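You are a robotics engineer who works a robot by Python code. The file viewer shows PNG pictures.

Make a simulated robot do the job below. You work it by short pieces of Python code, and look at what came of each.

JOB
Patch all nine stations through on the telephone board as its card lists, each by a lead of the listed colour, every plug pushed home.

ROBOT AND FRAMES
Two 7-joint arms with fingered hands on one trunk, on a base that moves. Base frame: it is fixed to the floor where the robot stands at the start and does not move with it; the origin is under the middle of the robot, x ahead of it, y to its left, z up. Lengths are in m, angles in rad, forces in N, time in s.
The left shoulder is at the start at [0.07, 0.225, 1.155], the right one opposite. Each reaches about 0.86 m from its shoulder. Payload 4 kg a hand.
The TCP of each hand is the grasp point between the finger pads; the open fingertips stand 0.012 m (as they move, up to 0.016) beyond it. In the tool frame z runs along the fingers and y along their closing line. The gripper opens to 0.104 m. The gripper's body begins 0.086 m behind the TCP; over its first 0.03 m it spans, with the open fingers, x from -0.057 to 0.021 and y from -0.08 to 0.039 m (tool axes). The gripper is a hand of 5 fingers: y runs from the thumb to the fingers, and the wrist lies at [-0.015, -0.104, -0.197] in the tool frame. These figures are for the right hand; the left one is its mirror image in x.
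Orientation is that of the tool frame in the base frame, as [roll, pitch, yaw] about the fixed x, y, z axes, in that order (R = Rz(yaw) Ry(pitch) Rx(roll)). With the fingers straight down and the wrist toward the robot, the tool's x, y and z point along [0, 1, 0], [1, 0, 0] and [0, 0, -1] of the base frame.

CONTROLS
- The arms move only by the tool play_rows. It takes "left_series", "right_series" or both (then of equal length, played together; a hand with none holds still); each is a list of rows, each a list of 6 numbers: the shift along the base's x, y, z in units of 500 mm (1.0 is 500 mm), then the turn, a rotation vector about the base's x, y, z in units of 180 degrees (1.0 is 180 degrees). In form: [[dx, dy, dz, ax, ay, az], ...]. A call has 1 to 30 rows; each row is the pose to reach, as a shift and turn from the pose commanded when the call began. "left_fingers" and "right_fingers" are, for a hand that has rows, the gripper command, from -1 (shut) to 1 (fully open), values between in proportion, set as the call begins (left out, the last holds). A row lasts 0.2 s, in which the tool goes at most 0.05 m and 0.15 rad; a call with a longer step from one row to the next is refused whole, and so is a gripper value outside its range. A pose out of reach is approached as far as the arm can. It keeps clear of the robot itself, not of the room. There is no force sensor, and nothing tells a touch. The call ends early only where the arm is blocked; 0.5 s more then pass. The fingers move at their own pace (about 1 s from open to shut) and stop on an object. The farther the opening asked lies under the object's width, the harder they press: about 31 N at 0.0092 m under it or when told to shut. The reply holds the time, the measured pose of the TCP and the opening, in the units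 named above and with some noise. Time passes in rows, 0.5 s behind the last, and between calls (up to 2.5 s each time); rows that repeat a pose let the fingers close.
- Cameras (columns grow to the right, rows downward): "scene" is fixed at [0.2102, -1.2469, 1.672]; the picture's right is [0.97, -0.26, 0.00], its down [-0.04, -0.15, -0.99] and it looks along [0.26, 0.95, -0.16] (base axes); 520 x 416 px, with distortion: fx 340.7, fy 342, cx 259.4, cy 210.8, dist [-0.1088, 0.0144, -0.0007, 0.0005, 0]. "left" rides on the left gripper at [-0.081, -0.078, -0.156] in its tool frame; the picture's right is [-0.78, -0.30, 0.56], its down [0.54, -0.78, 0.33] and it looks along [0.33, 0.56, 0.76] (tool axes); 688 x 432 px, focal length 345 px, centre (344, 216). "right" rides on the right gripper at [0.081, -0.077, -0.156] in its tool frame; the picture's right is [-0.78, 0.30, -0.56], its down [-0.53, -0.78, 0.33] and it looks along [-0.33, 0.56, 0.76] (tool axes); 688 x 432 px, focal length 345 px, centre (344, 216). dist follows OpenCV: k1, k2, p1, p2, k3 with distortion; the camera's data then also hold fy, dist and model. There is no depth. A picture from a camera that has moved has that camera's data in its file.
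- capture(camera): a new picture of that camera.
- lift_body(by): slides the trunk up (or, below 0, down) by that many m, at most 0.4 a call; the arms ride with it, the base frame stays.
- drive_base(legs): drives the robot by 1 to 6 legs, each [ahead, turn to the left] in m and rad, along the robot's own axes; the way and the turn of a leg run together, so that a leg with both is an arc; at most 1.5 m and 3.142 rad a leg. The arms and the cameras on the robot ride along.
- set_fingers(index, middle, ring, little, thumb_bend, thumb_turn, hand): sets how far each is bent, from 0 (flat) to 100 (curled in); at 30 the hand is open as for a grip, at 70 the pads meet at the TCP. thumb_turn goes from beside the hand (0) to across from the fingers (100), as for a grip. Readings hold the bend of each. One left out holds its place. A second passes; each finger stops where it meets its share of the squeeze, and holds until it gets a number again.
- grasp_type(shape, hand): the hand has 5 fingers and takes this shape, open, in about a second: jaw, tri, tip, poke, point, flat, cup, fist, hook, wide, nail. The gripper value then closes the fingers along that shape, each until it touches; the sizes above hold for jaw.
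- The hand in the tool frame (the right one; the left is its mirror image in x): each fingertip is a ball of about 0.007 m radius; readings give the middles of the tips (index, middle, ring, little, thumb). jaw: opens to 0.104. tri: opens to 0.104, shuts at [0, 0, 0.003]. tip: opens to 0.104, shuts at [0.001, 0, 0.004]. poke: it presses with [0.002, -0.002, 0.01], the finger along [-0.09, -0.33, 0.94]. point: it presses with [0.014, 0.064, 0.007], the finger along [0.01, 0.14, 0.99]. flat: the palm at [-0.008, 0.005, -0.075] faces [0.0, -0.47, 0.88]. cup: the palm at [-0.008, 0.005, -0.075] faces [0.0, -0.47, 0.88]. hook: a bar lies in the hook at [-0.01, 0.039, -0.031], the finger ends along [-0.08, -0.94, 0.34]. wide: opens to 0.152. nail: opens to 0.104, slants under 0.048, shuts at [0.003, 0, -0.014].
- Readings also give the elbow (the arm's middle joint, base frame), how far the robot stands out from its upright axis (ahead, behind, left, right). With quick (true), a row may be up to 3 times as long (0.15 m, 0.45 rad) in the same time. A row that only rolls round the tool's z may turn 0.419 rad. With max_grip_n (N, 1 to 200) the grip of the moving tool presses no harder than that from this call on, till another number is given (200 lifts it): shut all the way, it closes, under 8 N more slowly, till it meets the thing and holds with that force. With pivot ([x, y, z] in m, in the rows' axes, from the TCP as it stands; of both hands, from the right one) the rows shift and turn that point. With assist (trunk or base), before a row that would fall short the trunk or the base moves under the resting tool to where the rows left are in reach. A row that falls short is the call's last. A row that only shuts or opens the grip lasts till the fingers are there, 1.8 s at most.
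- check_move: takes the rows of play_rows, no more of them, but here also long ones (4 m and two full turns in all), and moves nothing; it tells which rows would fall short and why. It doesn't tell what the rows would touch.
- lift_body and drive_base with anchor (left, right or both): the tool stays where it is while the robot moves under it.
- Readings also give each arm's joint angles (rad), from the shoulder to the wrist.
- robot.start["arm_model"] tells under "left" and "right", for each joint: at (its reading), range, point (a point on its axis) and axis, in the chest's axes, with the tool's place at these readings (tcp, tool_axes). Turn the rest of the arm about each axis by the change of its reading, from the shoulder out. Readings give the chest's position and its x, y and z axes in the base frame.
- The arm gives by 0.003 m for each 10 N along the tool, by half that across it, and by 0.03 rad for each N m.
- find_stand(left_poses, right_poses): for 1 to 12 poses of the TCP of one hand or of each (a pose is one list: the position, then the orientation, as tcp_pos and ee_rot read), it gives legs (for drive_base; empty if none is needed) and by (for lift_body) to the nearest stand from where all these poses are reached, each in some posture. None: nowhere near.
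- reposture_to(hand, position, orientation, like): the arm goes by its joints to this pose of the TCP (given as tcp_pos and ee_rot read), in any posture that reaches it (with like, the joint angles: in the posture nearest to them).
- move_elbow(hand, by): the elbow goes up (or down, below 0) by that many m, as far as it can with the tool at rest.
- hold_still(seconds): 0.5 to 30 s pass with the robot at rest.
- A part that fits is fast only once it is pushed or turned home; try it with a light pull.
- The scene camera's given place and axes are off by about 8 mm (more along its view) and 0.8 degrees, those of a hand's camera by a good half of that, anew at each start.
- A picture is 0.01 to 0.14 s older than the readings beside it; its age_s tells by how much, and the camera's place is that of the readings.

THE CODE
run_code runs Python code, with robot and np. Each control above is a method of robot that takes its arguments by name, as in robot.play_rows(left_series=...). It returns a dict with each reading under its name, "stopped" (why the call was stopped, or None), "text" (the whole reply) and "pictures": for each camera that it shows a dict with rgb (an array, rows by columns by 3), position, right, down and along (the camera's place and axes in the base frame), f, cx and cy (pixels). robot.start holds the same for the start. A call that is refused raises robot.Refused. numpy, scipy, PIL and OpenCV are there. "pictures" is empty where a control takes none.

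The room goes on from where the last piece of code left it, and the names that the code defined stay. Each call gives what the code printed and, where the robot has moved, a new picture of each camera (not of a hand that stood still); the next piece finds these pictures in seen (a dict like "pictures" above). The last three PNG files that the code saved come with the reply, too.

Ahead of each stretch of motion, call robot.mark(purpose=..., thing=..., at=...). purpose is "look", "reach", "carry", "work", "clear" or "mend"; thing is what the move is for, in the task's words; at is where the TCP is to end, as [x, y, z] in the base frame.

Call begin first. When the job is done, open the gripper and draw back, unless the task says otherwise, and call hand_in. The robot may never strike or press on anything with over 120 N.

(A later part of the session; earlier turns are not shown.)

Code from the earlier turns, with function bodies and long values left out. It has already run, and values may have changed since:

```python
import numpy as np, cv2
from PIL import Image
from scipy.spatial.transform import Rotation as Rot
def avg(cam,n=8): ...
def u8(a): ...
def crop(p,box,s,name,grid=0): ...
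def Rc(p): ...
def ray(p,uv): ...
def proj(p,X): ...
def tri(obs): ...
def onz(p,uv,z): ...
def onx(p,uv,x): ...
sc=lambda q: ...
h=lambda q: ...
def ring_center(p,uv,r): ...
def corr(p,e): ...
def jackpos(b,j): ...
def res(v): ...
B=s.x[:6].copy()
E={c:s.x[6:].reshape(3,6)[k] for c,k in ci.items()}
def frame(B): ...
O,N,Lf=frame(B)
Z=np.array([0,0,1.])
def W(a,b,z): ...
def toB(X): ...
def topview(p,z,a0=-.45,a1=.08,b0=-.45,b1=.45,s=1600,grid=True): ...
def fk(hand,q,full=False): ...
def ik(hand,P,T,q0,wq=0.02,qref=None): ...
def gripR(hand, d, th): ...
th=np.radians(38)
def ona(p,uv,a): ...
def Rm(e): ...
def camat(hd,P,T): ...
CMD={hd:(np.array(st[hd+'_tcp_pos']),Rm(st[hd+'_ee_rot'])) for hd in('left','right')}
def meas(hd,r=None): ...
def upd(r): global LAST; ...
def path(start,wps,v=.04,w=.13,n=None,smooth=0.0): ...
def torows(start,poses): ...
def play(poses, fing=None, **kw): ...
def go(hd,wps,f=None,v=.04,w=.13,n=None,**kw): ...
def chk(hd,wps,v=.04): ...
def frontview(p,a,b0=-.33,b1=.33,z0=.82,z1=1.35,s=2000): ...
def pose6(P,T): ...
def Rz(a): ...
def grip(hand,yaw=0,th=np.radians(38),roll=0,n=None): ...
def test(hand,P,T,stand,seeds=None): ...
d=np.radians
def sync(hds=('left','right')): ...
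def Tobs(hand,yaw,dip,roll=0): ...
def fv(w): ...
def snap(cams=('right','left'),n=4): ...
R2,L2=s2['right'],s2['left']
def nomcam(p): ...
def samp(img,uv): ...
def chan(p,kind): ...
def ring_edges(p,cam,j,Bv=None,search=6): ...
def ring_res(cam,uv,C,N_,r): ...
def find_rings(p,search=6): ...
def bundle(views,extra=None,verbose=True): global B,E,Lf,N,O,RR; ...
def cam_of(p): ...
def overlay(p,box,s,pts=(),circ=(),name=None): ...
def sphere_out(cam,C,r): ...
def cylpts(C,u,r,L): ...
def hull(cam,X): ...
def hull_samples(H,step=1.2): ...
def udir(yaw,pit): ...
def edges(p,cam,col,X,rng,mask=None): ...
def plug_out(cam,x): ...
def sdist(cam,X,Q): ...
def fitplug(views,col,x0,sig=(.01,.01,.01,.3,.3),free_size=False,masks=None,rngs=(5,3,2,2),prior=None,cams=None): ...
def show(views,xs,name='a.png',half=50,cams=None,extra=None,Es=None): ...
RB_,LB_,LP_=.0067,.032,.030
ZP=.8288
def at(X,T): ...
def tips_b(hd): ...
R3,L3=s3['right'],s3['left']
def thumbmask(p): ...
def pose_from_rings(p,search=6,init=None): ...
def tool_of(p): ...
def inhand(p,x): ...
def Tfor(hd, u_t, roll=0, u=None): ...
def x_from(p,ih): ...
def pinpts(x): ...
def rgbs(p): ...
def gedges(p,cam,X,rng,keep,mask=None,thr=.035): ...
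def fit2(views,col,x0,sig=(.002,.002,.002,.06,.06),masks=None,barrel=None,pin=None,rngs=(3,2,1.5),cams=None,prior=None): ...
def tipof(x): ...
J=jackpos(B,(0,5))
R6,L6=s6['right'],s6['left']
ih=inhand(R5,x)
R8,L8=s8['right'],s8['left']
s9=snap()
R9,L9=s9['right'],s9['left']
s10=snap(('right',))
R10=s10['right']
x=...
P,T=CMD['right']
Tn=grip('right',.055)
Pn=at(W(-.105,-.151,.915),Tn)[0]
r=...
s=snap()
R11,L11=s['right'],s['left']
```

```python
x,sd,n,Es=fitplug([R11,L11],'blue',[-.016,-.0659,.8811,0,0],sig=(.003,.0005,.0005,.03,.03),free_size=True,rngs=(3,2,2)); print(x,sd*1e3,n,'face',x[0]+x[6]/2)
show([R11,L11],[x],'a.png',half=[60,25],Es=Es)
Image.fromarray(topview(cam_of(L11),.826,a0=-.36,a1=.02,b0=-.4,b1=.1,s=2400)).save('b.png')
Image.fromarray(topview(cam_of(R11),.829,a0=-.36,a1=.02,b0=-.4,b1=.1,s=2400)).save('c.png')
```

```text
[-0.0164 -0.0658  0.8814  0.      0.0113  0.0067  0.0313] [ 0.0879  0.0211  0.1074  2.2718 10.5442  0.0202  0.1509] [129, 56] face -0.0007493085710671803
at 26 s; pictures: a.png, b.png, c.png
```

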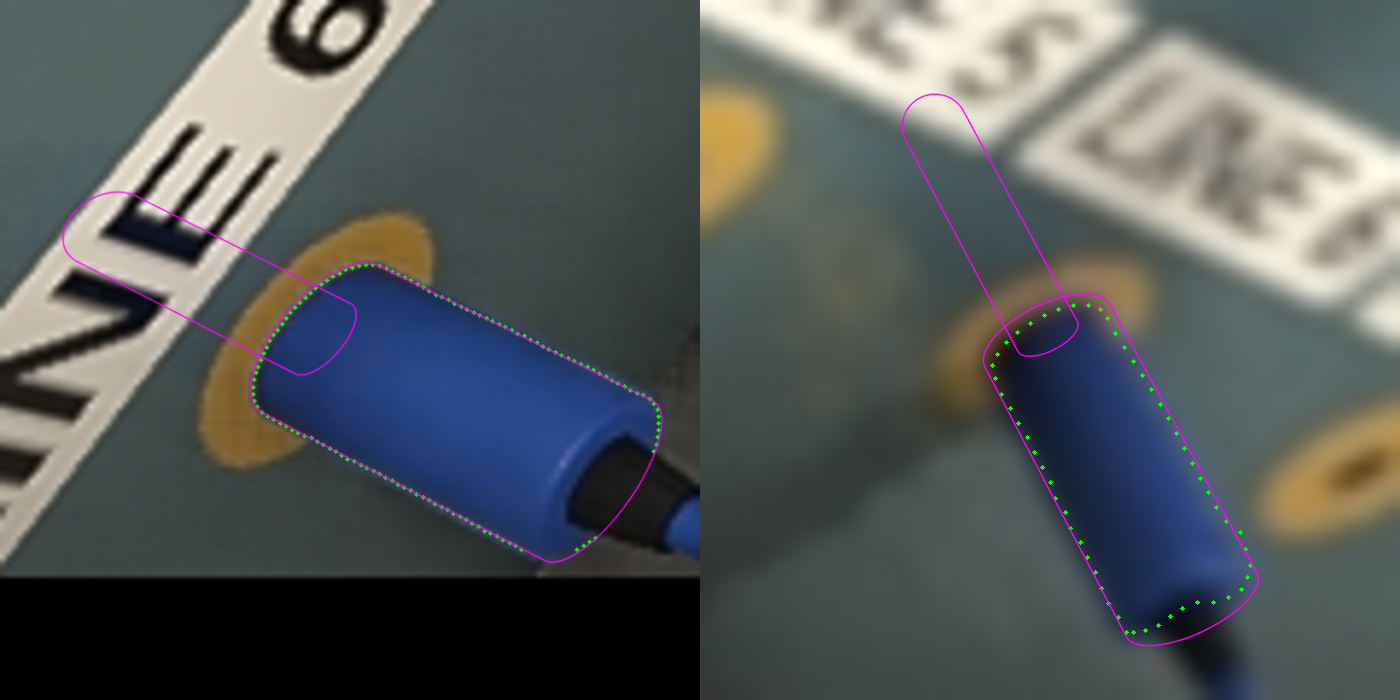

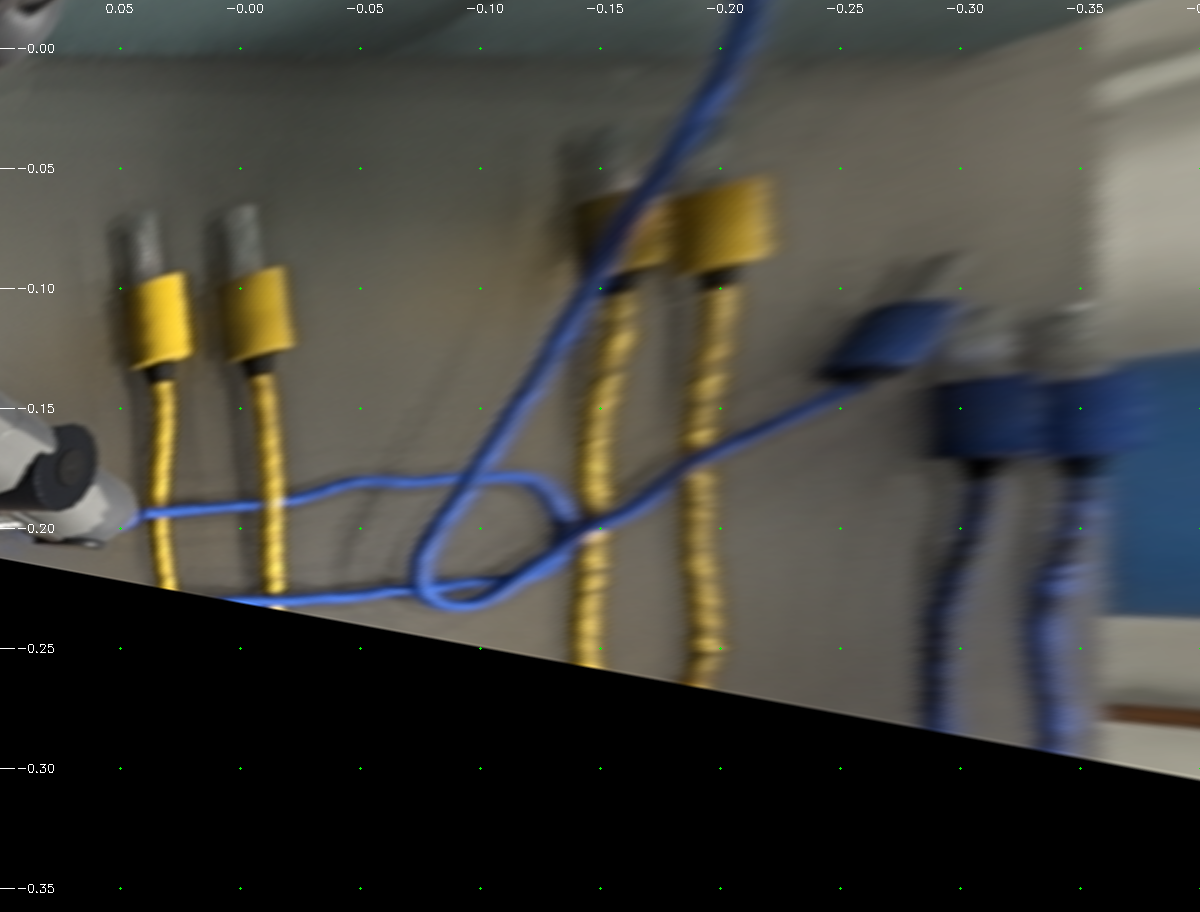

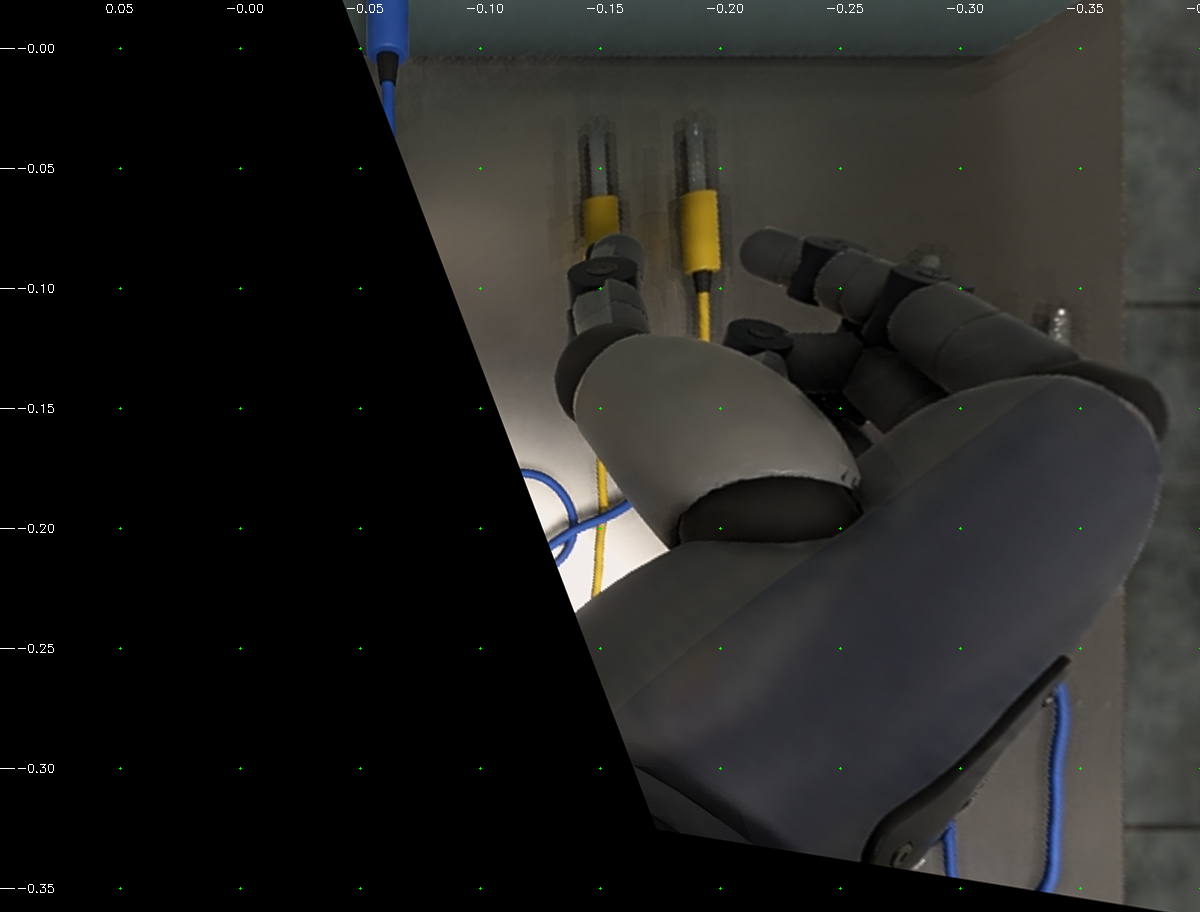

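```python
LB_=.0315; LP_=.0302
def offs(hd,p):
    P,T=tool_of(p); return P-p['cmd'][0], Rot.from_matrix(T@p['cmd'][1].T).as_rotvec()
def fitlying(views,col,x0,masks=None,pin=None,sig=(.005,.005,.0004,.2,.01),rngs=(5,3,2,1.5)):
    x0=[x0[0],x0[1],ZP,x0[2],0]
    return fit2(views,col,x0,sig=sig,masks=masks,pin=pin or [False]*len(views),rngs=rngs)
def pick(hd,x,thing,off,via=(),w=.024,ahead=.001,dz=-.0008,yaw=None,tilt=None,close=True,hv=.028):
    T=grip(hd,x[3] if yaw is None else yaw,th if tilt is None else tilt); u=udir(x[3],0)
    X=W(x[0],x[1],ZP+dz)+u*ahead-off
    robot.mark(purpose='reach',thing=thing,at=at(X,T)[0].tolist())
    wps=list(via)+[at(X+Z*hv-u*.003,T),at(X+Z*.007,T),at(X,T)]
    r=go(hd,wps,f=fv(w),v=[.04]*len(via)+[.03,.014,.006]); print('tips',tips_b(hd).round(4).tolist())
    if close: return shut(hd)
def shut(hd,shift=np.zeros(3)):
    P,T=CMD[hd]; r=play({hd:[(P+shift,T)]*2},{hd:-1},max_grip_n=22); print(np.array(r[hd+'_fingertips'])[[0,4]].tolist()); return r
x,sd,n,Es=fitlying([R11,R3],'yellow',(-.078,-.151,.055),masks=[thumbmask(R11),None]); print(x,sd*1e3,n); xp=x
o,orot=offs('right',R11); print(toB(O+o),orot)
off=.5*o+.5*(N*.0005-Lf*.002)
pick('right',xp,'the first plug of a yellow lead',off)
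s=snap(('right',)); Rg=s['right']; print(pose_from_rings(Rg))
def held(p,col,xp,ontable=True):
    x,sd,n,Es=fit2([p],col,[xp[0],xp[1],ZP,xp[3],0],sig=(.003,.003,.0005,.1,.02),masks=[thumbmask(p)],rngs=(4,3,2,1.5))
    ih=inhand(p,x); P,T=tool_of(p); tp=p['tips'][[0,4]].mean(0); dlt=T@(tp-ih[0])
    print('held',x,n,'ih',ih,'tips-plug (along,up) mm',round(dlt@udir(x[3],0)*1e3,1),round(dlt[2]*1e3,1)); show([p],[x],'a.png',half=[70],Es=Es); return ih
ih=held(Rg,'yellow',xp)
```

```text
[-0.0792 -0.151   0.8288  0.0577 -0.0039] [0.1179 0.0246 0.2013 2.5293 8.6898] [(47, 0), (125, 0)]
[-0.0015 -0.0014 -0.0004] [-0.0015 -0.0028  0.0028]
right at [-0.0802 -0.1519  0.8316] err mm [-0.4 -2.1  0.7] rot [-0.001 -0.002  0.001] w 0.0229 t 27.5
tips [[-0.0767, -0.1718, 0.8288], [-0.0795, -0.1315, 0.8289]]
right at [-0.0812 -0.1526  0.8328] err mm [-1.4 -2.8  1.9] rot [-0.001 -0.005 -0.002] w 0.0064 t 29.1
[[0.0009, 0.0111, 0.0037], [0.0009, -0.0122, 0.0026]]
({(0, 6): 24, (0, 7): 24, (0, 8): 24}, array([-0.1,  0.5, -0.6,  0. , -0.2,  0.2]), 0.15)
held [-0.0798 -0.1511  0.8286  0.0896 -0.0132] [(69, 82)] ih (array([-0.001 , -0.0008,  0.0031]), array([ 0.7769, -0.0337,  0.6288])) tips-plug (along,up) mm 1.5 1.1
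at 29 s; pictures: scene, right, a.png
```

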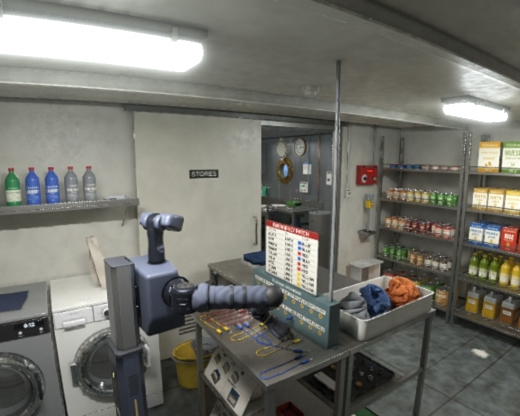

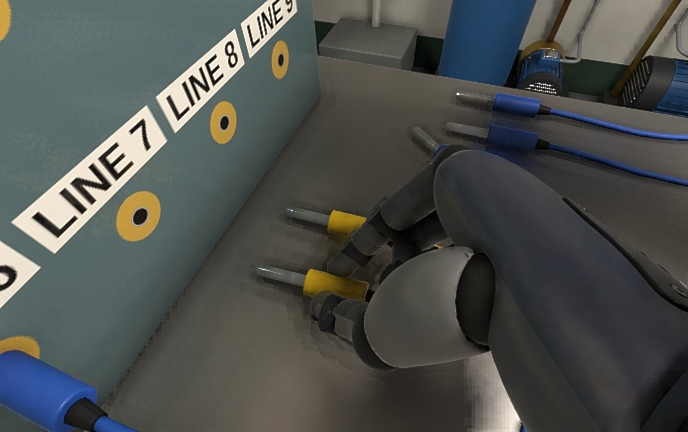

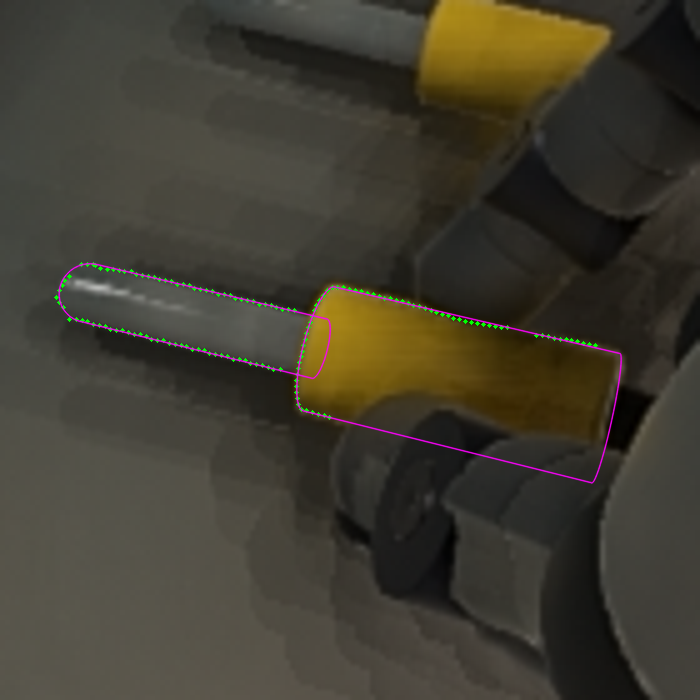

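```python
NAMES={(1,i):n for i,n in enumerate('BRIDGE MESS ENGINE GALLEY BOW STERN HELM BOATS STORES'.split())}; NAMES.update({(0,i):'LINE %d'%(i+1) for i in range(9)})
OFF={'right':N*(-.0005)-Lf*.0012-Z*.0008,'left':np.zeros(3)}
def prepose(hd,j,ih,roll=0,gap=.009):
    T=Tfor(hd,ih[1],roll); return jackpos(B,j)-N*(LB_/2+LP_+gap)-T@ih[0]-OFF[hd],T
def carry(hd,j,col,ih,via=None,roll=0,v=None,lift=True):
    Pp,T=prepose(hd,j,ih,roll); P,T0_=CMD[hd]
    robot.mark(purpose='carry',thing='the %s plug for %s'%(col,NAMES[j]),at=Pp.tolist())
    via=list(via(P,T0_,Pp,T)) if via else []
    wps=([(P+Z*.012,T0_)] if lift else [])+via+[(Pp-N*.01,T),(Pp,T)]
    r=go(hd,wps,v=([.012] if lift else [])+(v or [.035]*(len(via)+1))+[.008]); print(np.array(r[hd+'_fingertips'])[[0,4]].tolist())
    return aim(hd,j,col,ih)
OBS=True
def other(hd): return 'left' if hd=='right' else 'right'
def aim(hd,j,col,ih,obs=None,half=(70,25)):
    global A
    obs=OBS if obs is None else obs
    s=snap((hd,other(hd)) if obs else (hd,)); p=s[hd]; J=toB(jackpos(B,j)); print('rings',pose_from_rings(p)[1:],len(p['rings']))
    x0=x_from(p,ih); m=thumbmask(p); print('pred tip',((tipof(x0)-J)*1e3).round(1),x0[3:])
    x,sd,n,Es=fit2([p],col,x0,sig=(.002,.001,.001,.06,.06),masks=[m],rngs=(4,3,2,1.5)); print('own  tip',((tipof(x)-J)*1e3).round(1),x[3:],n); vs=[p]
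    A=dict(hd=hd,j=j,col=col,p=p,x=x,xown=x,s=s)
    if obs:
        q=s[other(hd)]; pose_from_rings(q); vs=[p,q]
        x,sd,n,Es=fit2(vs,col,x,sig=(.002,.001,.001,.06,.06),masks=[m,None],barrel=[True,False],rngs=(2,1.5)); print('both tip',((tipof(x)-J)*1e3).round(1),x[3:],n); A['x']=x
    show(vs,[x],'a.png',half=list(half),Es=Es)
    A['ih']=inhand(p,A['x']); return A
j=(0,6)
carry('right',j,'yellow',ih,via=lambda P,T0,Pp,T:[(P+Z*.04+Lf*.008,T0)]);
```

```text
right at [-0.0561 -0.1331  0.8868] err mm [-0.4 -1.8  1.8] rot [ 0.001 -0.     0.007] w 0.0069 t 30.6
[[0.0015, 0.0097, 0.0043], [0.0016, -0.0137, 0.0024]]
rings (array([ 0.5,  0.1,  0.4, -0.4,  0.1,  1.5]), 0.18) 8
pred tip [-9.8 -0.7  1.9] [0.0051 0.003 ]
own  tip [-10.   -0.6   2.1] [-0.0172  0.0168] [(54, 82)]
both tip [-10.   -0.6   2.2] [-0.0169  0.018 ] [(54, 81), (0, 20)]
at 31 s; pictures: scene, right, a.png
```

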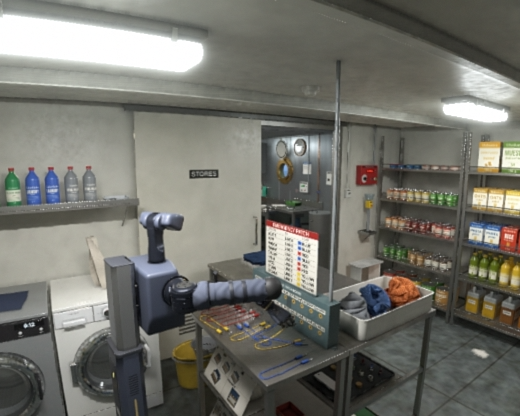

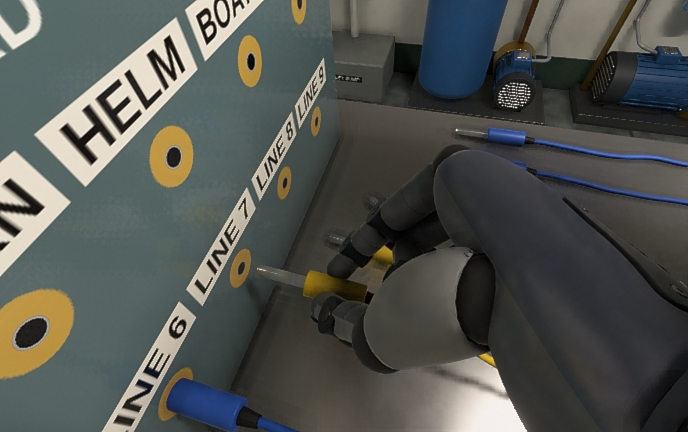

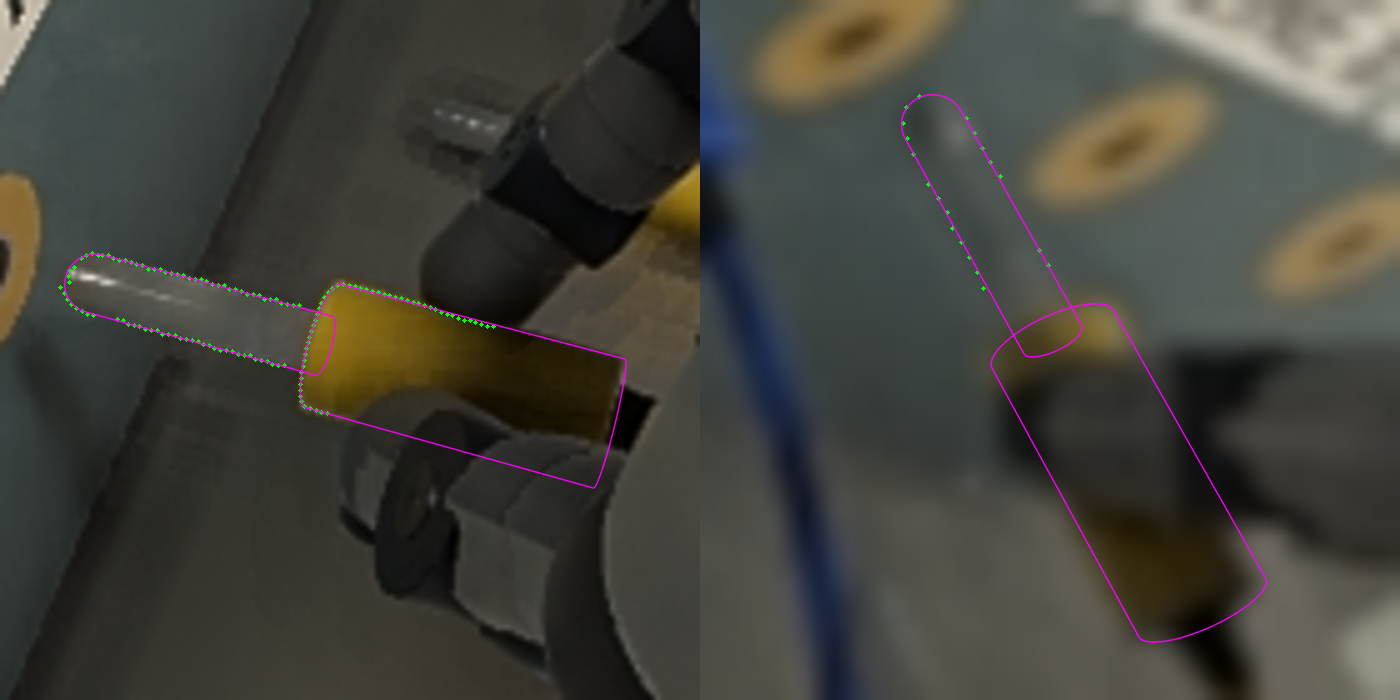

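```python
def corrected(depth,dz=0,rot=True):
    hd=A['hd']; x=A['x']; J=jackpos(B,A['j']); P,T=CMD[hd]; tip=W(*tipof(x)); u=udir(x[3],x[4])
    D=Rot.from_rotvec(np.cross(u,N)*(0.8 if rot else 0)).as_matrix()
    return J+N*depth+Z*dz+D@(P-tip),D@T
def tiperr(): return (tipof(A['x'])-toB(jackpos(B,A['j'])))*1e3
def lineup(depth=-.002,obs=False):
    hd=A['hd']; P,T=corrected(depth)
    robot.mark(purpose='work',thing='push the %s plug into %s'%(A['col'],NAMES[A['j']]),at=(P+N*(.031-depth)).tolist())
    go(hd,[(P-N*.003,T),(P,T)],n=2); return aim(hd,A['j'],A['col'],A['ih'],obs=obs)
def depth_of(p,col,j,name='b.png'):
    J=toB(jackpos(B,j)); x,sd,n,Es=fit2([p],col,[-.0175,J[1],J[2],0,0],sig=(.004,.0002,.0002,.015,.015),masks=[thumbmask(p)],pin=[False],rngs=(5,3,2,1.5))
    show([p],[x],name,half=[60],Es=Es); return (x[0]+LB_/2)*1e3,n
def push(total=.0375,dz=-.0012):
    hd=A['hd']; e=tiperr()/1e3; P1,T=corrected(min(e[0]+.004,0.001) if e[0]>-.005 else -.002); P2,_=corrected(total,dz)
    robot.mark(purpose='work',thing='push the %s plug into %s'%(A['col'],NAMES[A['j']]),at=(P2-N*.006).tolist())
    r=go(hd,[(P1,T),(P1+N*.006,T),(P2,T)],v=[.004,.004,.006]); print(np.array(r[hd+'_fingertips'])[[0,4]].tolist())
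    return seated()
def seated():
    hd=A['hd']; p=snap((hd,))[hd]; print('rings',pose_from_rings(p)[1:],len(p['rings'])); A['pin']=p
    g,n=depth_of(p,A['col'],A['j']); P,T=tool_of(p); x0=x_from(p,A['ih'])
    print('face at mm',round(g,2),n,'if no slip',round((x0[0]+LB_/2)*1e3,2),'arm lag',round((p['cmd'][0]-P)@N*1e3,1),'dz',round((x0[2]-jackpos(B,A['j'])[2])*1e3,1)); return g
lineup()
if np.linalg.norm(tiperr()[1:])<1.2: push()
```

```text
right at [-0.0493 -0.1314  0.8832] err mm [-1.7 -0.1 -0.2] rot [ 0.003 -0.005  0.002] w 0.0069 t 31.4
rings (array([-0. ,  0. ,  0.7,  0.9,  0.1, -0.5]), 0.2) 7
pred tip [-2.3  0.8 -1.2] [-0.0074  0.0066]
own  tip [-2.3  0.9 -1.3] [-0.0044  0.0077] [(57, 83)]
at 31 s; pictures: scene, right, a.png
```

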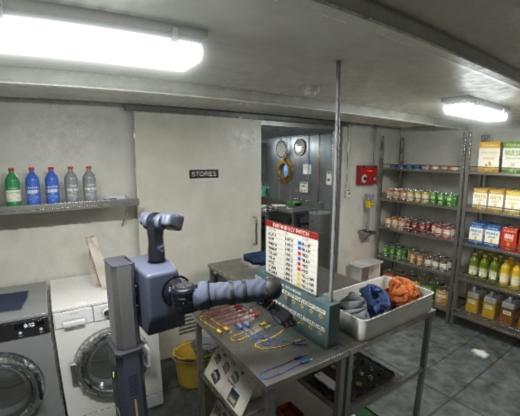

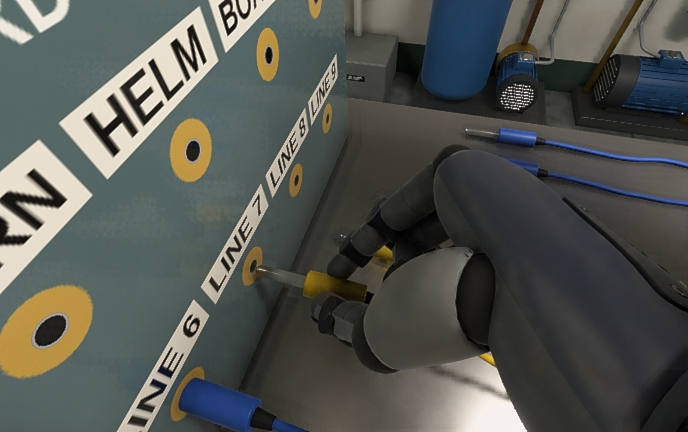

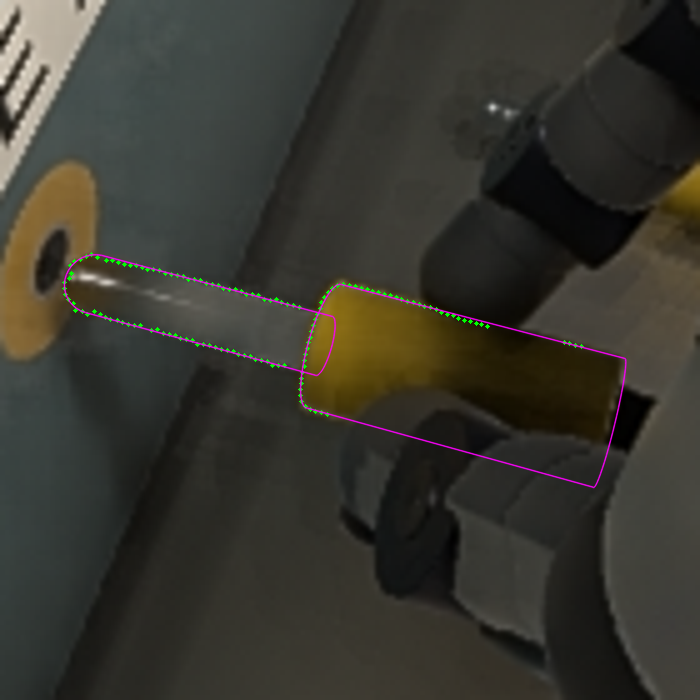

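```python
def corrected(depth,dz=0,rot=True,gain=.8):
    hd=A['hd']; x=A['x']; J=jackpos(B,A['j']); P,T=CMD[hd]; tip=W(*tipof(x)); u=udir(x[3],x[4])
    D=Rot.from_rotvec(np.cross(u,N)*(0.7 if rot else 0)).as_matrix(); e=tip-J; e=e-N*(e@N)
    return J+N*depth+Z*dz+(1-gain)*e+D@(P-tip),D@T
push()
```

```text
right at [-0.0135 -0.1326  0.8857] err mm [-5.7 -0.4  2.2] rot [-0.002  0.003 -0.005] w 0.0066 t 33.4
[[0.0012, 0.0092, 0.0039], [-0.0014, -0.0111, 0.0015]]
rings (array([ 0.5, -0.4, -0.1,  0.6, -1.4, -0.4]), 0.23) 5
face at mm -1.75 [(21, 0)] if no slip 2.97 arm lag 6.0 dz 1.3
at 34 s; pictures: scene, right, b.png
```

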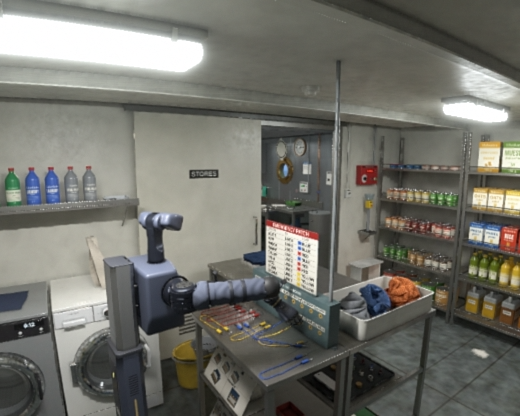

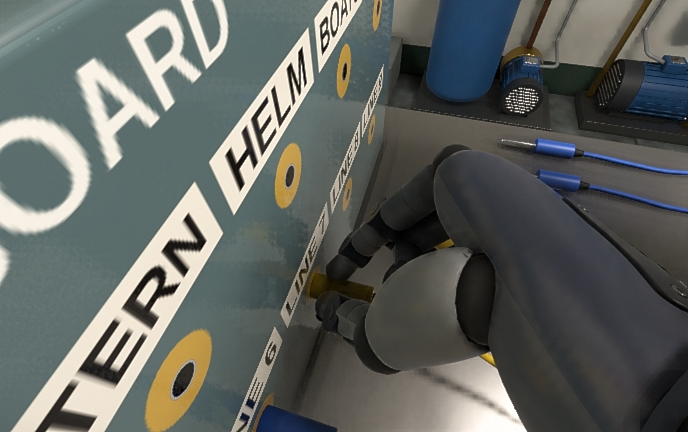

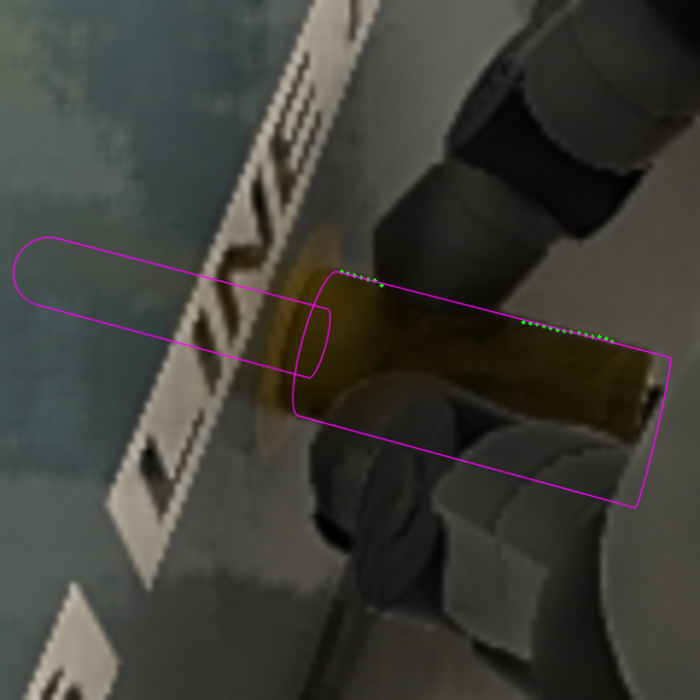

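```python
def depth_of(p,col,j,name='b.png',own=True,half=45):
    J=toB(jackpos(B,j)); cam=cam_of(p); m=thumbmask(p) if own else None
    mk=lambda a:cylpts(W(a-LB_/2,J[1],J[2]),N,RB_,LB_)
    ax=proj(cam,[W(0,J[1],J[2]),W(-.01,J[1],J[2])]); ax=ax[0]-ax[1]; ax/=np.linalg.norm(ax)
    aa=np.arange(-.008,.0021,.0002); sc_=[]
    for a in aa:
        pts,nn=hull_samples(hull(cam,mk(a)),.7); k=(nn@ax>.75)&(pts[:,0]>2)&(pts[:,0]<685)&(pts[:,1]>2)&(pts[:,1]<429)
        pts,nn=pts[k],nn[k]
        if m is not None: k=~m[pts[:,1].round().astype(int),pts[:,0].round().astype(int)]; pts,nn=pts[k],nn[k]
        g=np.array([np.median(samp(im,pts+nn*.6)-samp(im,pts-nn*.6)) for im in rgbs(p)])
        sc_.append({'yellow':g[2]+.5*g[1]+.3*g[0],'blue':g[0]+g[1],'red':g[1]*1.5+g[2]*.5}[col])
    a=aa[int(np.argmax(sc_))]
    if name: show([p],[np.array([a-LB_/2,J[1],J[2],0,0])],name,half=[half])
    return a*1e3,round(max(sc_),2)
print(depth_of(R8,'blue',(0,5),None),depth_of(R9,'blue',(0,5),None),depth_of(R11,'blue',(0,5),None,False),depth_of(A['pin'],'blue',(0,5),None,False),depth_of(A['pin'],'yellow',(0,6)))
```

```text
(np.float64(-1.2000000000000117), np.float64(5.42)) (np.float64(-0.20000000000001353), np.float64(5.39)) (np.float64(-0.4000000000000132), np.float64(6.24)) (np.float64(-0.4000000000000132), np.float64(6.13)) (np.float64(-0.20000000000001353), np.float64(3.33))
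at 34 s; pictures: b.png
```

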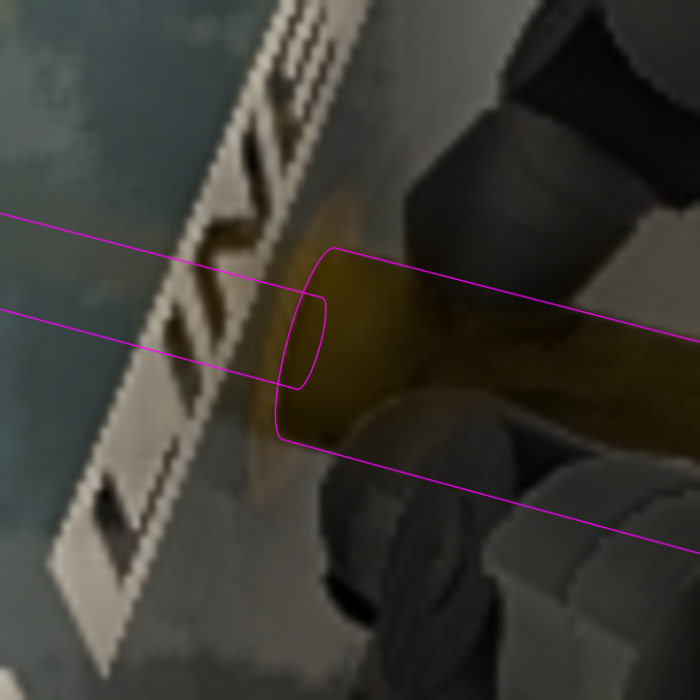

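```python
def release(hd,wps,thing,w=.026,v=None,unload=0):
    P,T=CMD[hd]; robot.mark(purpose='clear',thing=thing,at=wps[-1][0].tolist())
    if unload: go(hd,[(P-N*unload+Z*.001,T)],n=1); P,T=CMD[hd]
    return go(hd,[(P-N*.001+Z*.001,T),(P-N*.012+Z*.014,T)]+list(wps),f=fv(w),v=[.002,.02]+(v or [.035]*len(wps)))
def look(hd,a0=-.36,a1=.02,b0=-.4,b1=.1,obs=True,box=(390,170,620,432)):
    global Vw
    Vw=snap((hd,other(hd)) if obs else (hd,))
    for c,p in Vw.items(): pose_from_rings(p)
    Image.fromarray(topview(cam_of(Vw[hd]),ZP,a0=a0,a1=a1,b0=b0,b1=b1,s=2400)).save('b.png')
    if obs: crop(Vw[other(hd)],box,4,'a.png')
Tn=grip('right',0); P,T=CMD['right']
release('right',[(P-N*.05+Z*.045-Lf*.01,T),(at(W(-.135,-.205,.93),Tn)[0],Tn)],'the yellow plug in LINE 7',unload=.006)
look('right'); print(depth_of(Vw['right'],'yellow',(0,6),None,False))
```

```text
right at [-0.015  -0.1324  0.887 ] err mm [-1.3 -0.2  2.5] rot [-0.003 -0.003 -0.001] w 0.0066 t 34.2
right at [-0.138  -0.2058  0.9309] err mm [-0.8 -0.3 -1.9] rot [ 0.001 -0.002  0.004] w 0.0284 t 35.9
(np.float64(-1.3877787807814457e-14), np.float64(1.38))
at 36 s; pictures: scene, right, b.png, a.png
```

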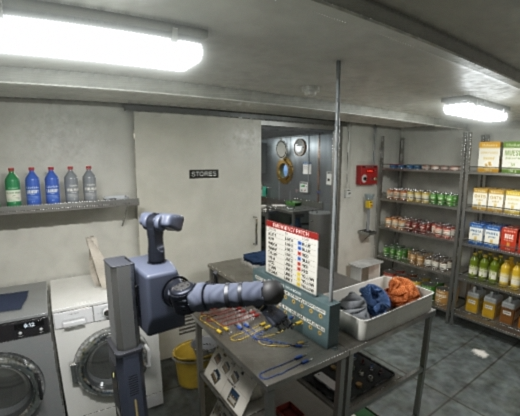

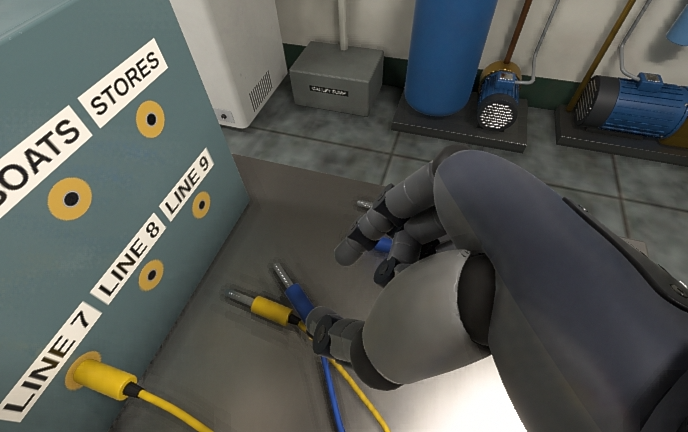

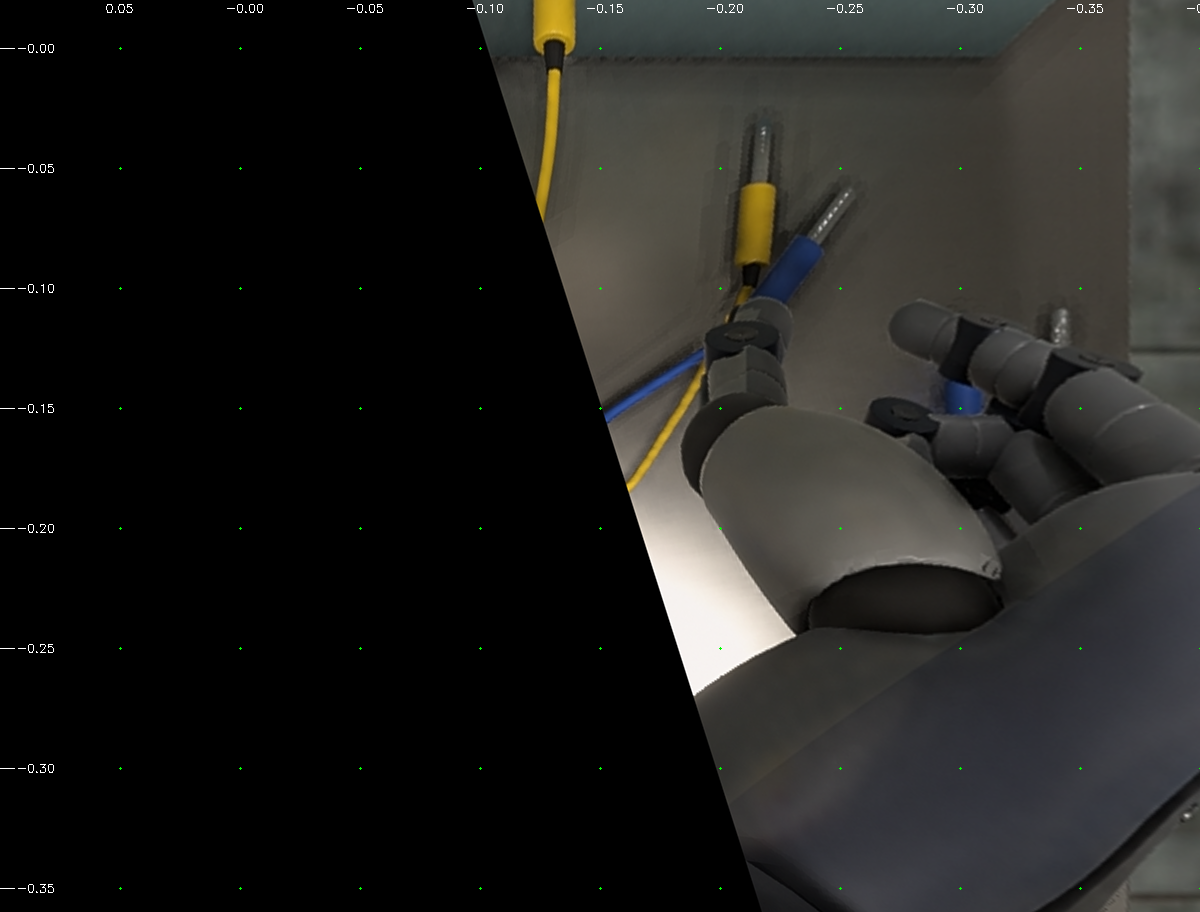

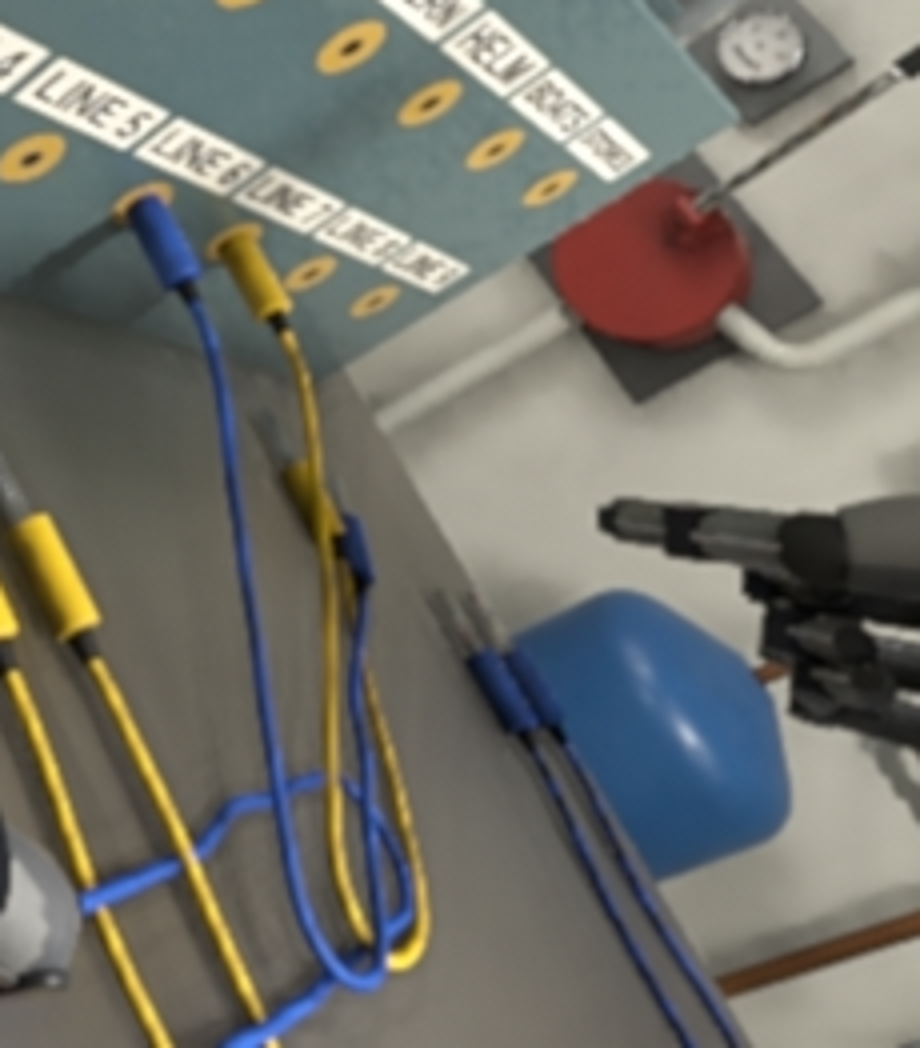

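```python
Rv=Vw['right']; Lv=Vw['left']
xy,sd,n,Es=fitlying([Rv],'yellow',(-.074,-.215,-.06),masks=[thumbmask(Rv)],pin=[True]); print(xy,n)
xb,sd,n,Es=fit2([Rv],'blue',(-.094,-.228,ZP,-.68,0),sig=(.004,.004,.0007,.2,.04),masks=[thumbmask(Rv)],rngs=(4,3,2)); print(xb,n)
show([Rv,Lv],[xy,xb],'a.png',half=[50,25])
c0=corr(camat('right',np.zeros(3),np.eye(3)),E['right'])
for nm,uv in[('tip',(345,252.5)),('dip',(364,236)),('pip',(387,209)),('mcp',(450,165))]: print(nm,onx(c0,uv,.002))
crop(R2,(290,140,470,400),5,'b.png')
```

```text
[-0.0746 -0.2146  0.8286 -0.0814 -0.    ] [(83, 49)]
[-0.0952 -0.2273  0.8286 -0.6474 -0.0448] [(63, 38)]
tip [0.002  0.0192 0.0009]
dip [ 0.002   0.0253 -0.0136]
pip [ 0.002   0.0377 -0.0278]
mcp [ 0.002   0.0453 -0.0675]
at 36 s; pictures: a.png, b.png
```

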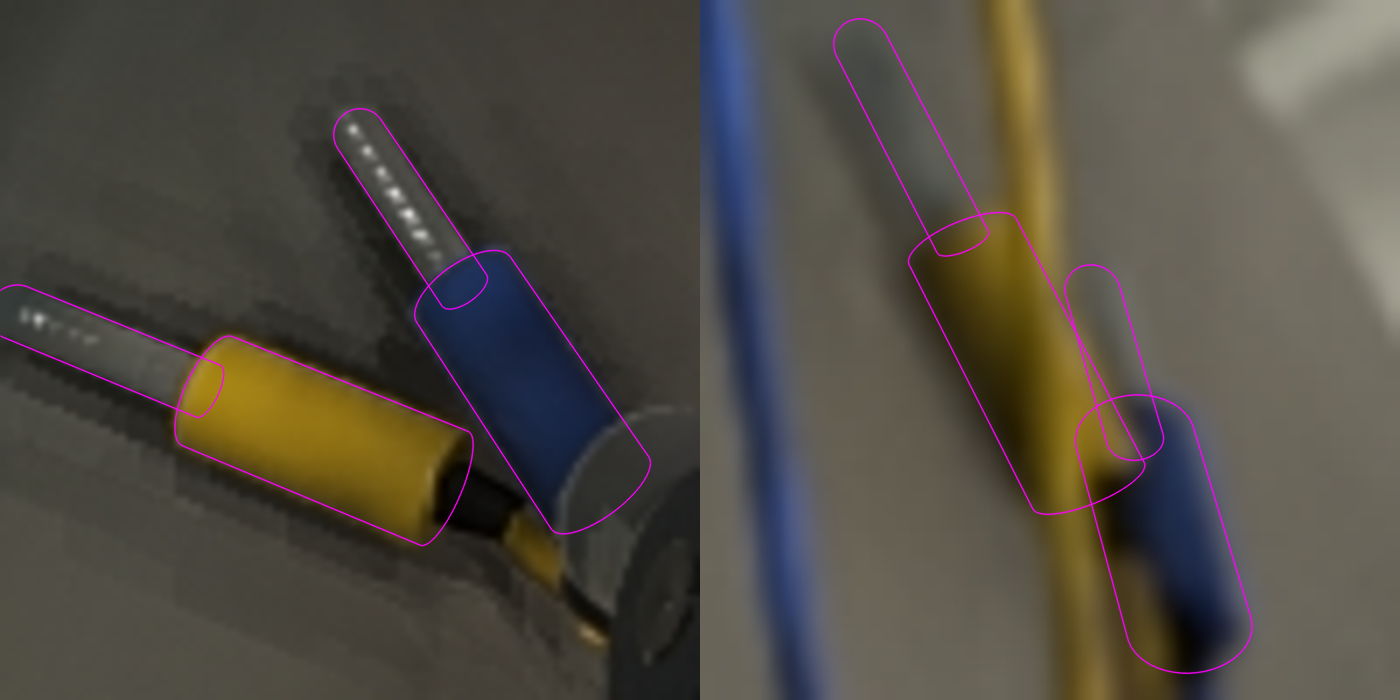

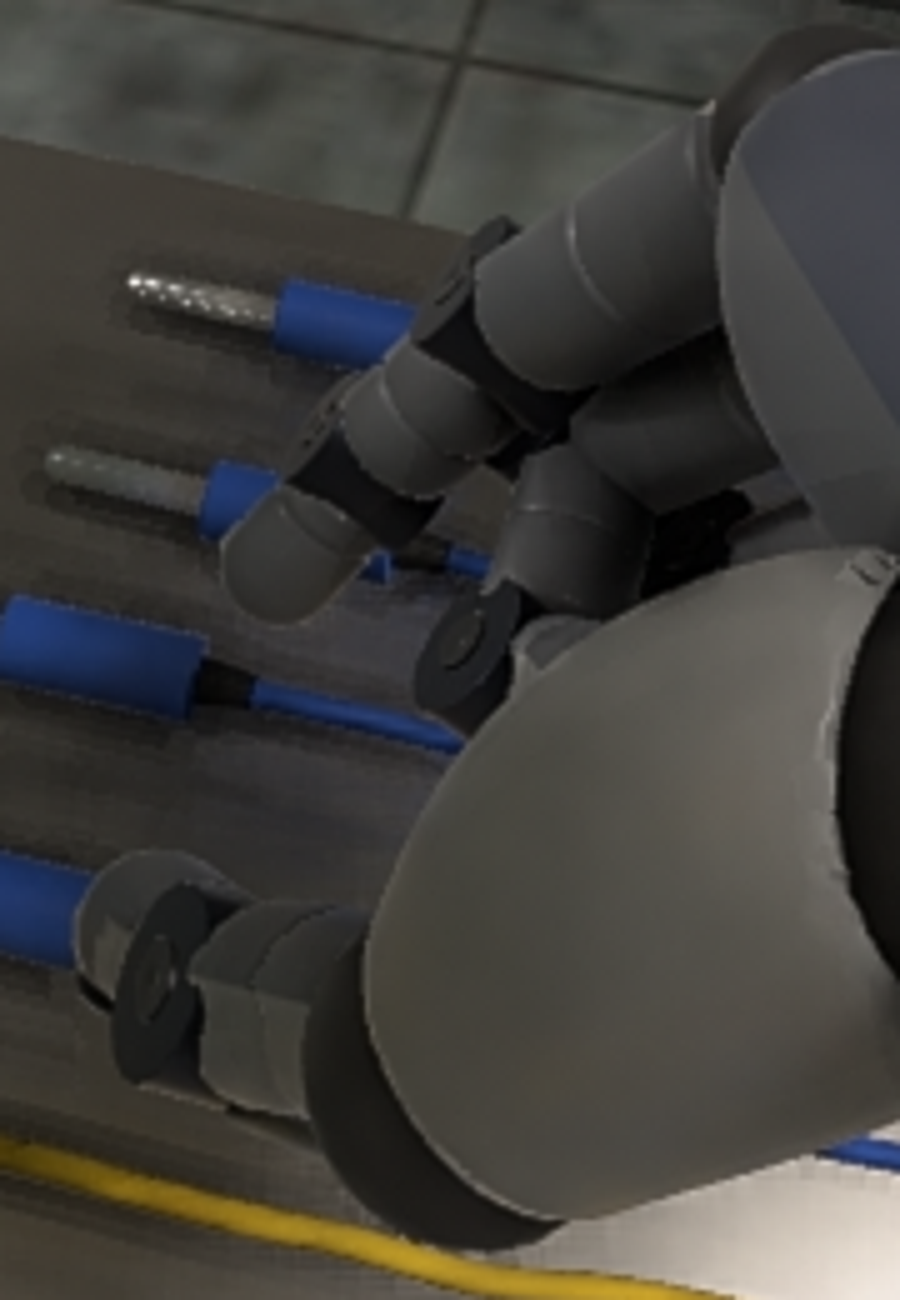

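```python
o,orot=offs('right',Rv); print(toB(O+o))
off=N*(-.0005)-Lf*.0015
xp=xy.copy(); xq=xp.copy(); xq[1]+=.002
pick('right',xq,'the second plug of the yellow lead',off,w=.022,ahead=.0055,dz=-.0004,tilt=d(32),close=False,hv=.03)
p=snap(('right',))['right']; pose_from_rings(p); P,T=tool_of(p); print([toB(P+T@t) for t in p['tips'][[0,4]]])
show([p],[xy,xb],'a.png',half=[80])
```

```text
[-0.0017 -0.0012 -0.0007]
right at [-0.0727 -0.2122  0.8322] err mm [-2.2 -0.3  0.8] rot [ 0.003 -0.007  0.001] w 0.0203 t 37.8
tips [[-0.0715, -0.2305, 0.8285], [-0.0692, -0.1944, 0.8296]]
[array([-0.0717, -0.2305,  0.8282]), array([-0.0694, -0.1943,  0.8293])]
at 38 s; pictures: scene, right, a.png
```

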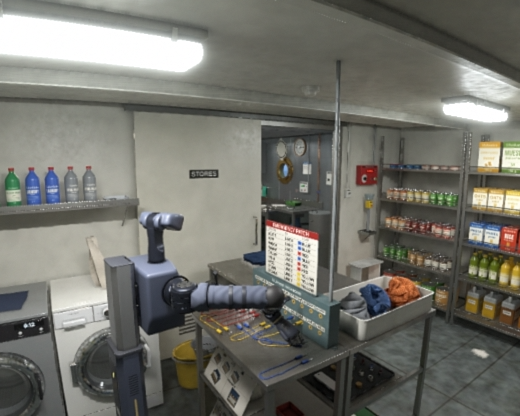

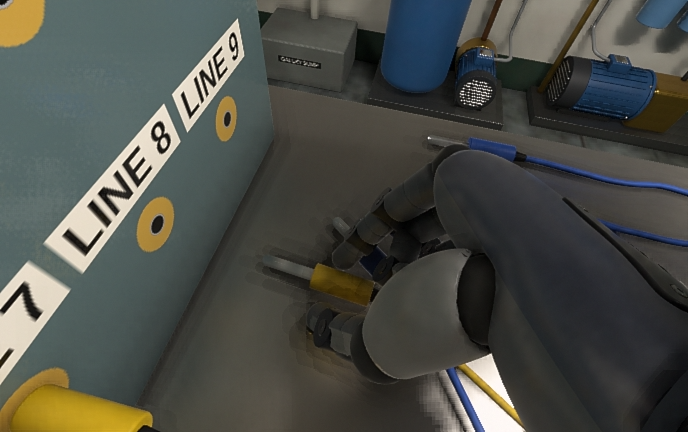

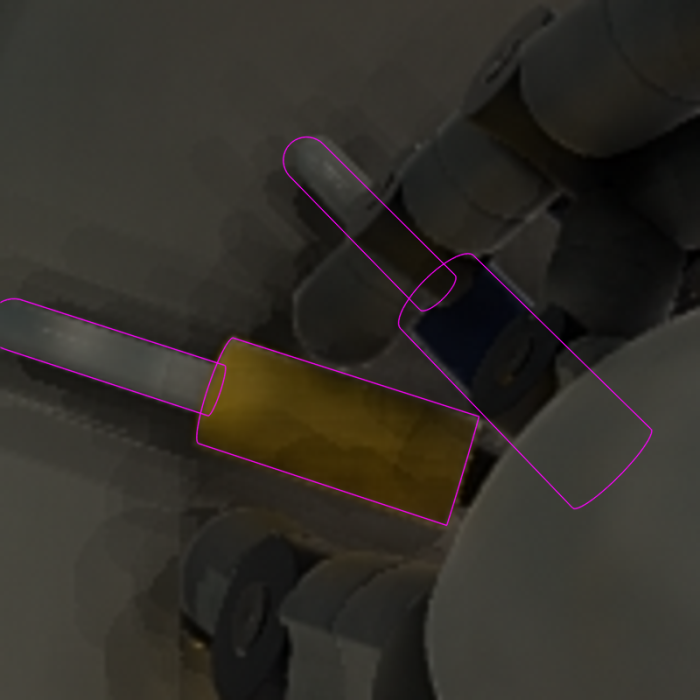

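```python
shut('right')
Rg=snap(('right',))['right']; pose_from_rings(Rg); ih=held(Rg,'yellow',xy)
OFF['right']=N*(-.001)-Lf*.0012+Z*.0008
j=(1,8)
carry('right',j,'yellow',ih,via=lambda P,T0,Pp,T:[(P+Z*.05+N*.002,T0),(Pp-N*.014+Lf*.015-Z*.025,T)]);
crop(A['s']['left'],(390,170,620,432),4,'b.png')
```

```text
right at [-0.0727 -0.2122  0.8318] err mm [-2.2 -0.3  0.4] rot [ 0.001 -0.005  0.003] w 0.0097 t 38.7
[[0.0013, 0.0097, 0.0041], [0.0011, -0.0129, 0.0035]]
held [-0.0744 -0.2138  0.8285 -0.1218 -0.0213] [(16, 62)] ih (array([-0.0028,  0.0017,  0.002 ]), array([0.8324, 0.0429, 0.5525])) tips-plug (along,up) mm 4.2 0.6
right at [-0.0508 -0.2625  0.9704] err mm [ 1.9 -2.   2. ] rot [ 0.003 -0.005 -0.   ] w 0.0088 t 40.6
[[0.0013, 0.0097, 0.0041], [0.0011, -0.0129, 0.0035]]
rings (array([ 1. ,  1.2,  0.9, -0.2,  0.2, -0.1]), 0.24) 2
pred tip [-7.4 -1.2 -0.2] [-0.0009  0.007 ]
own  tip [-7.3 -0.7  4. ] [0.0277 0.0894] [(15, 43)]
both tip [-7.  -0.1  4. ] [0.0885 0.0887] [(14, 55), (0, 11)]
at 41 s; pictures: scene, right, a.png, b.png
```

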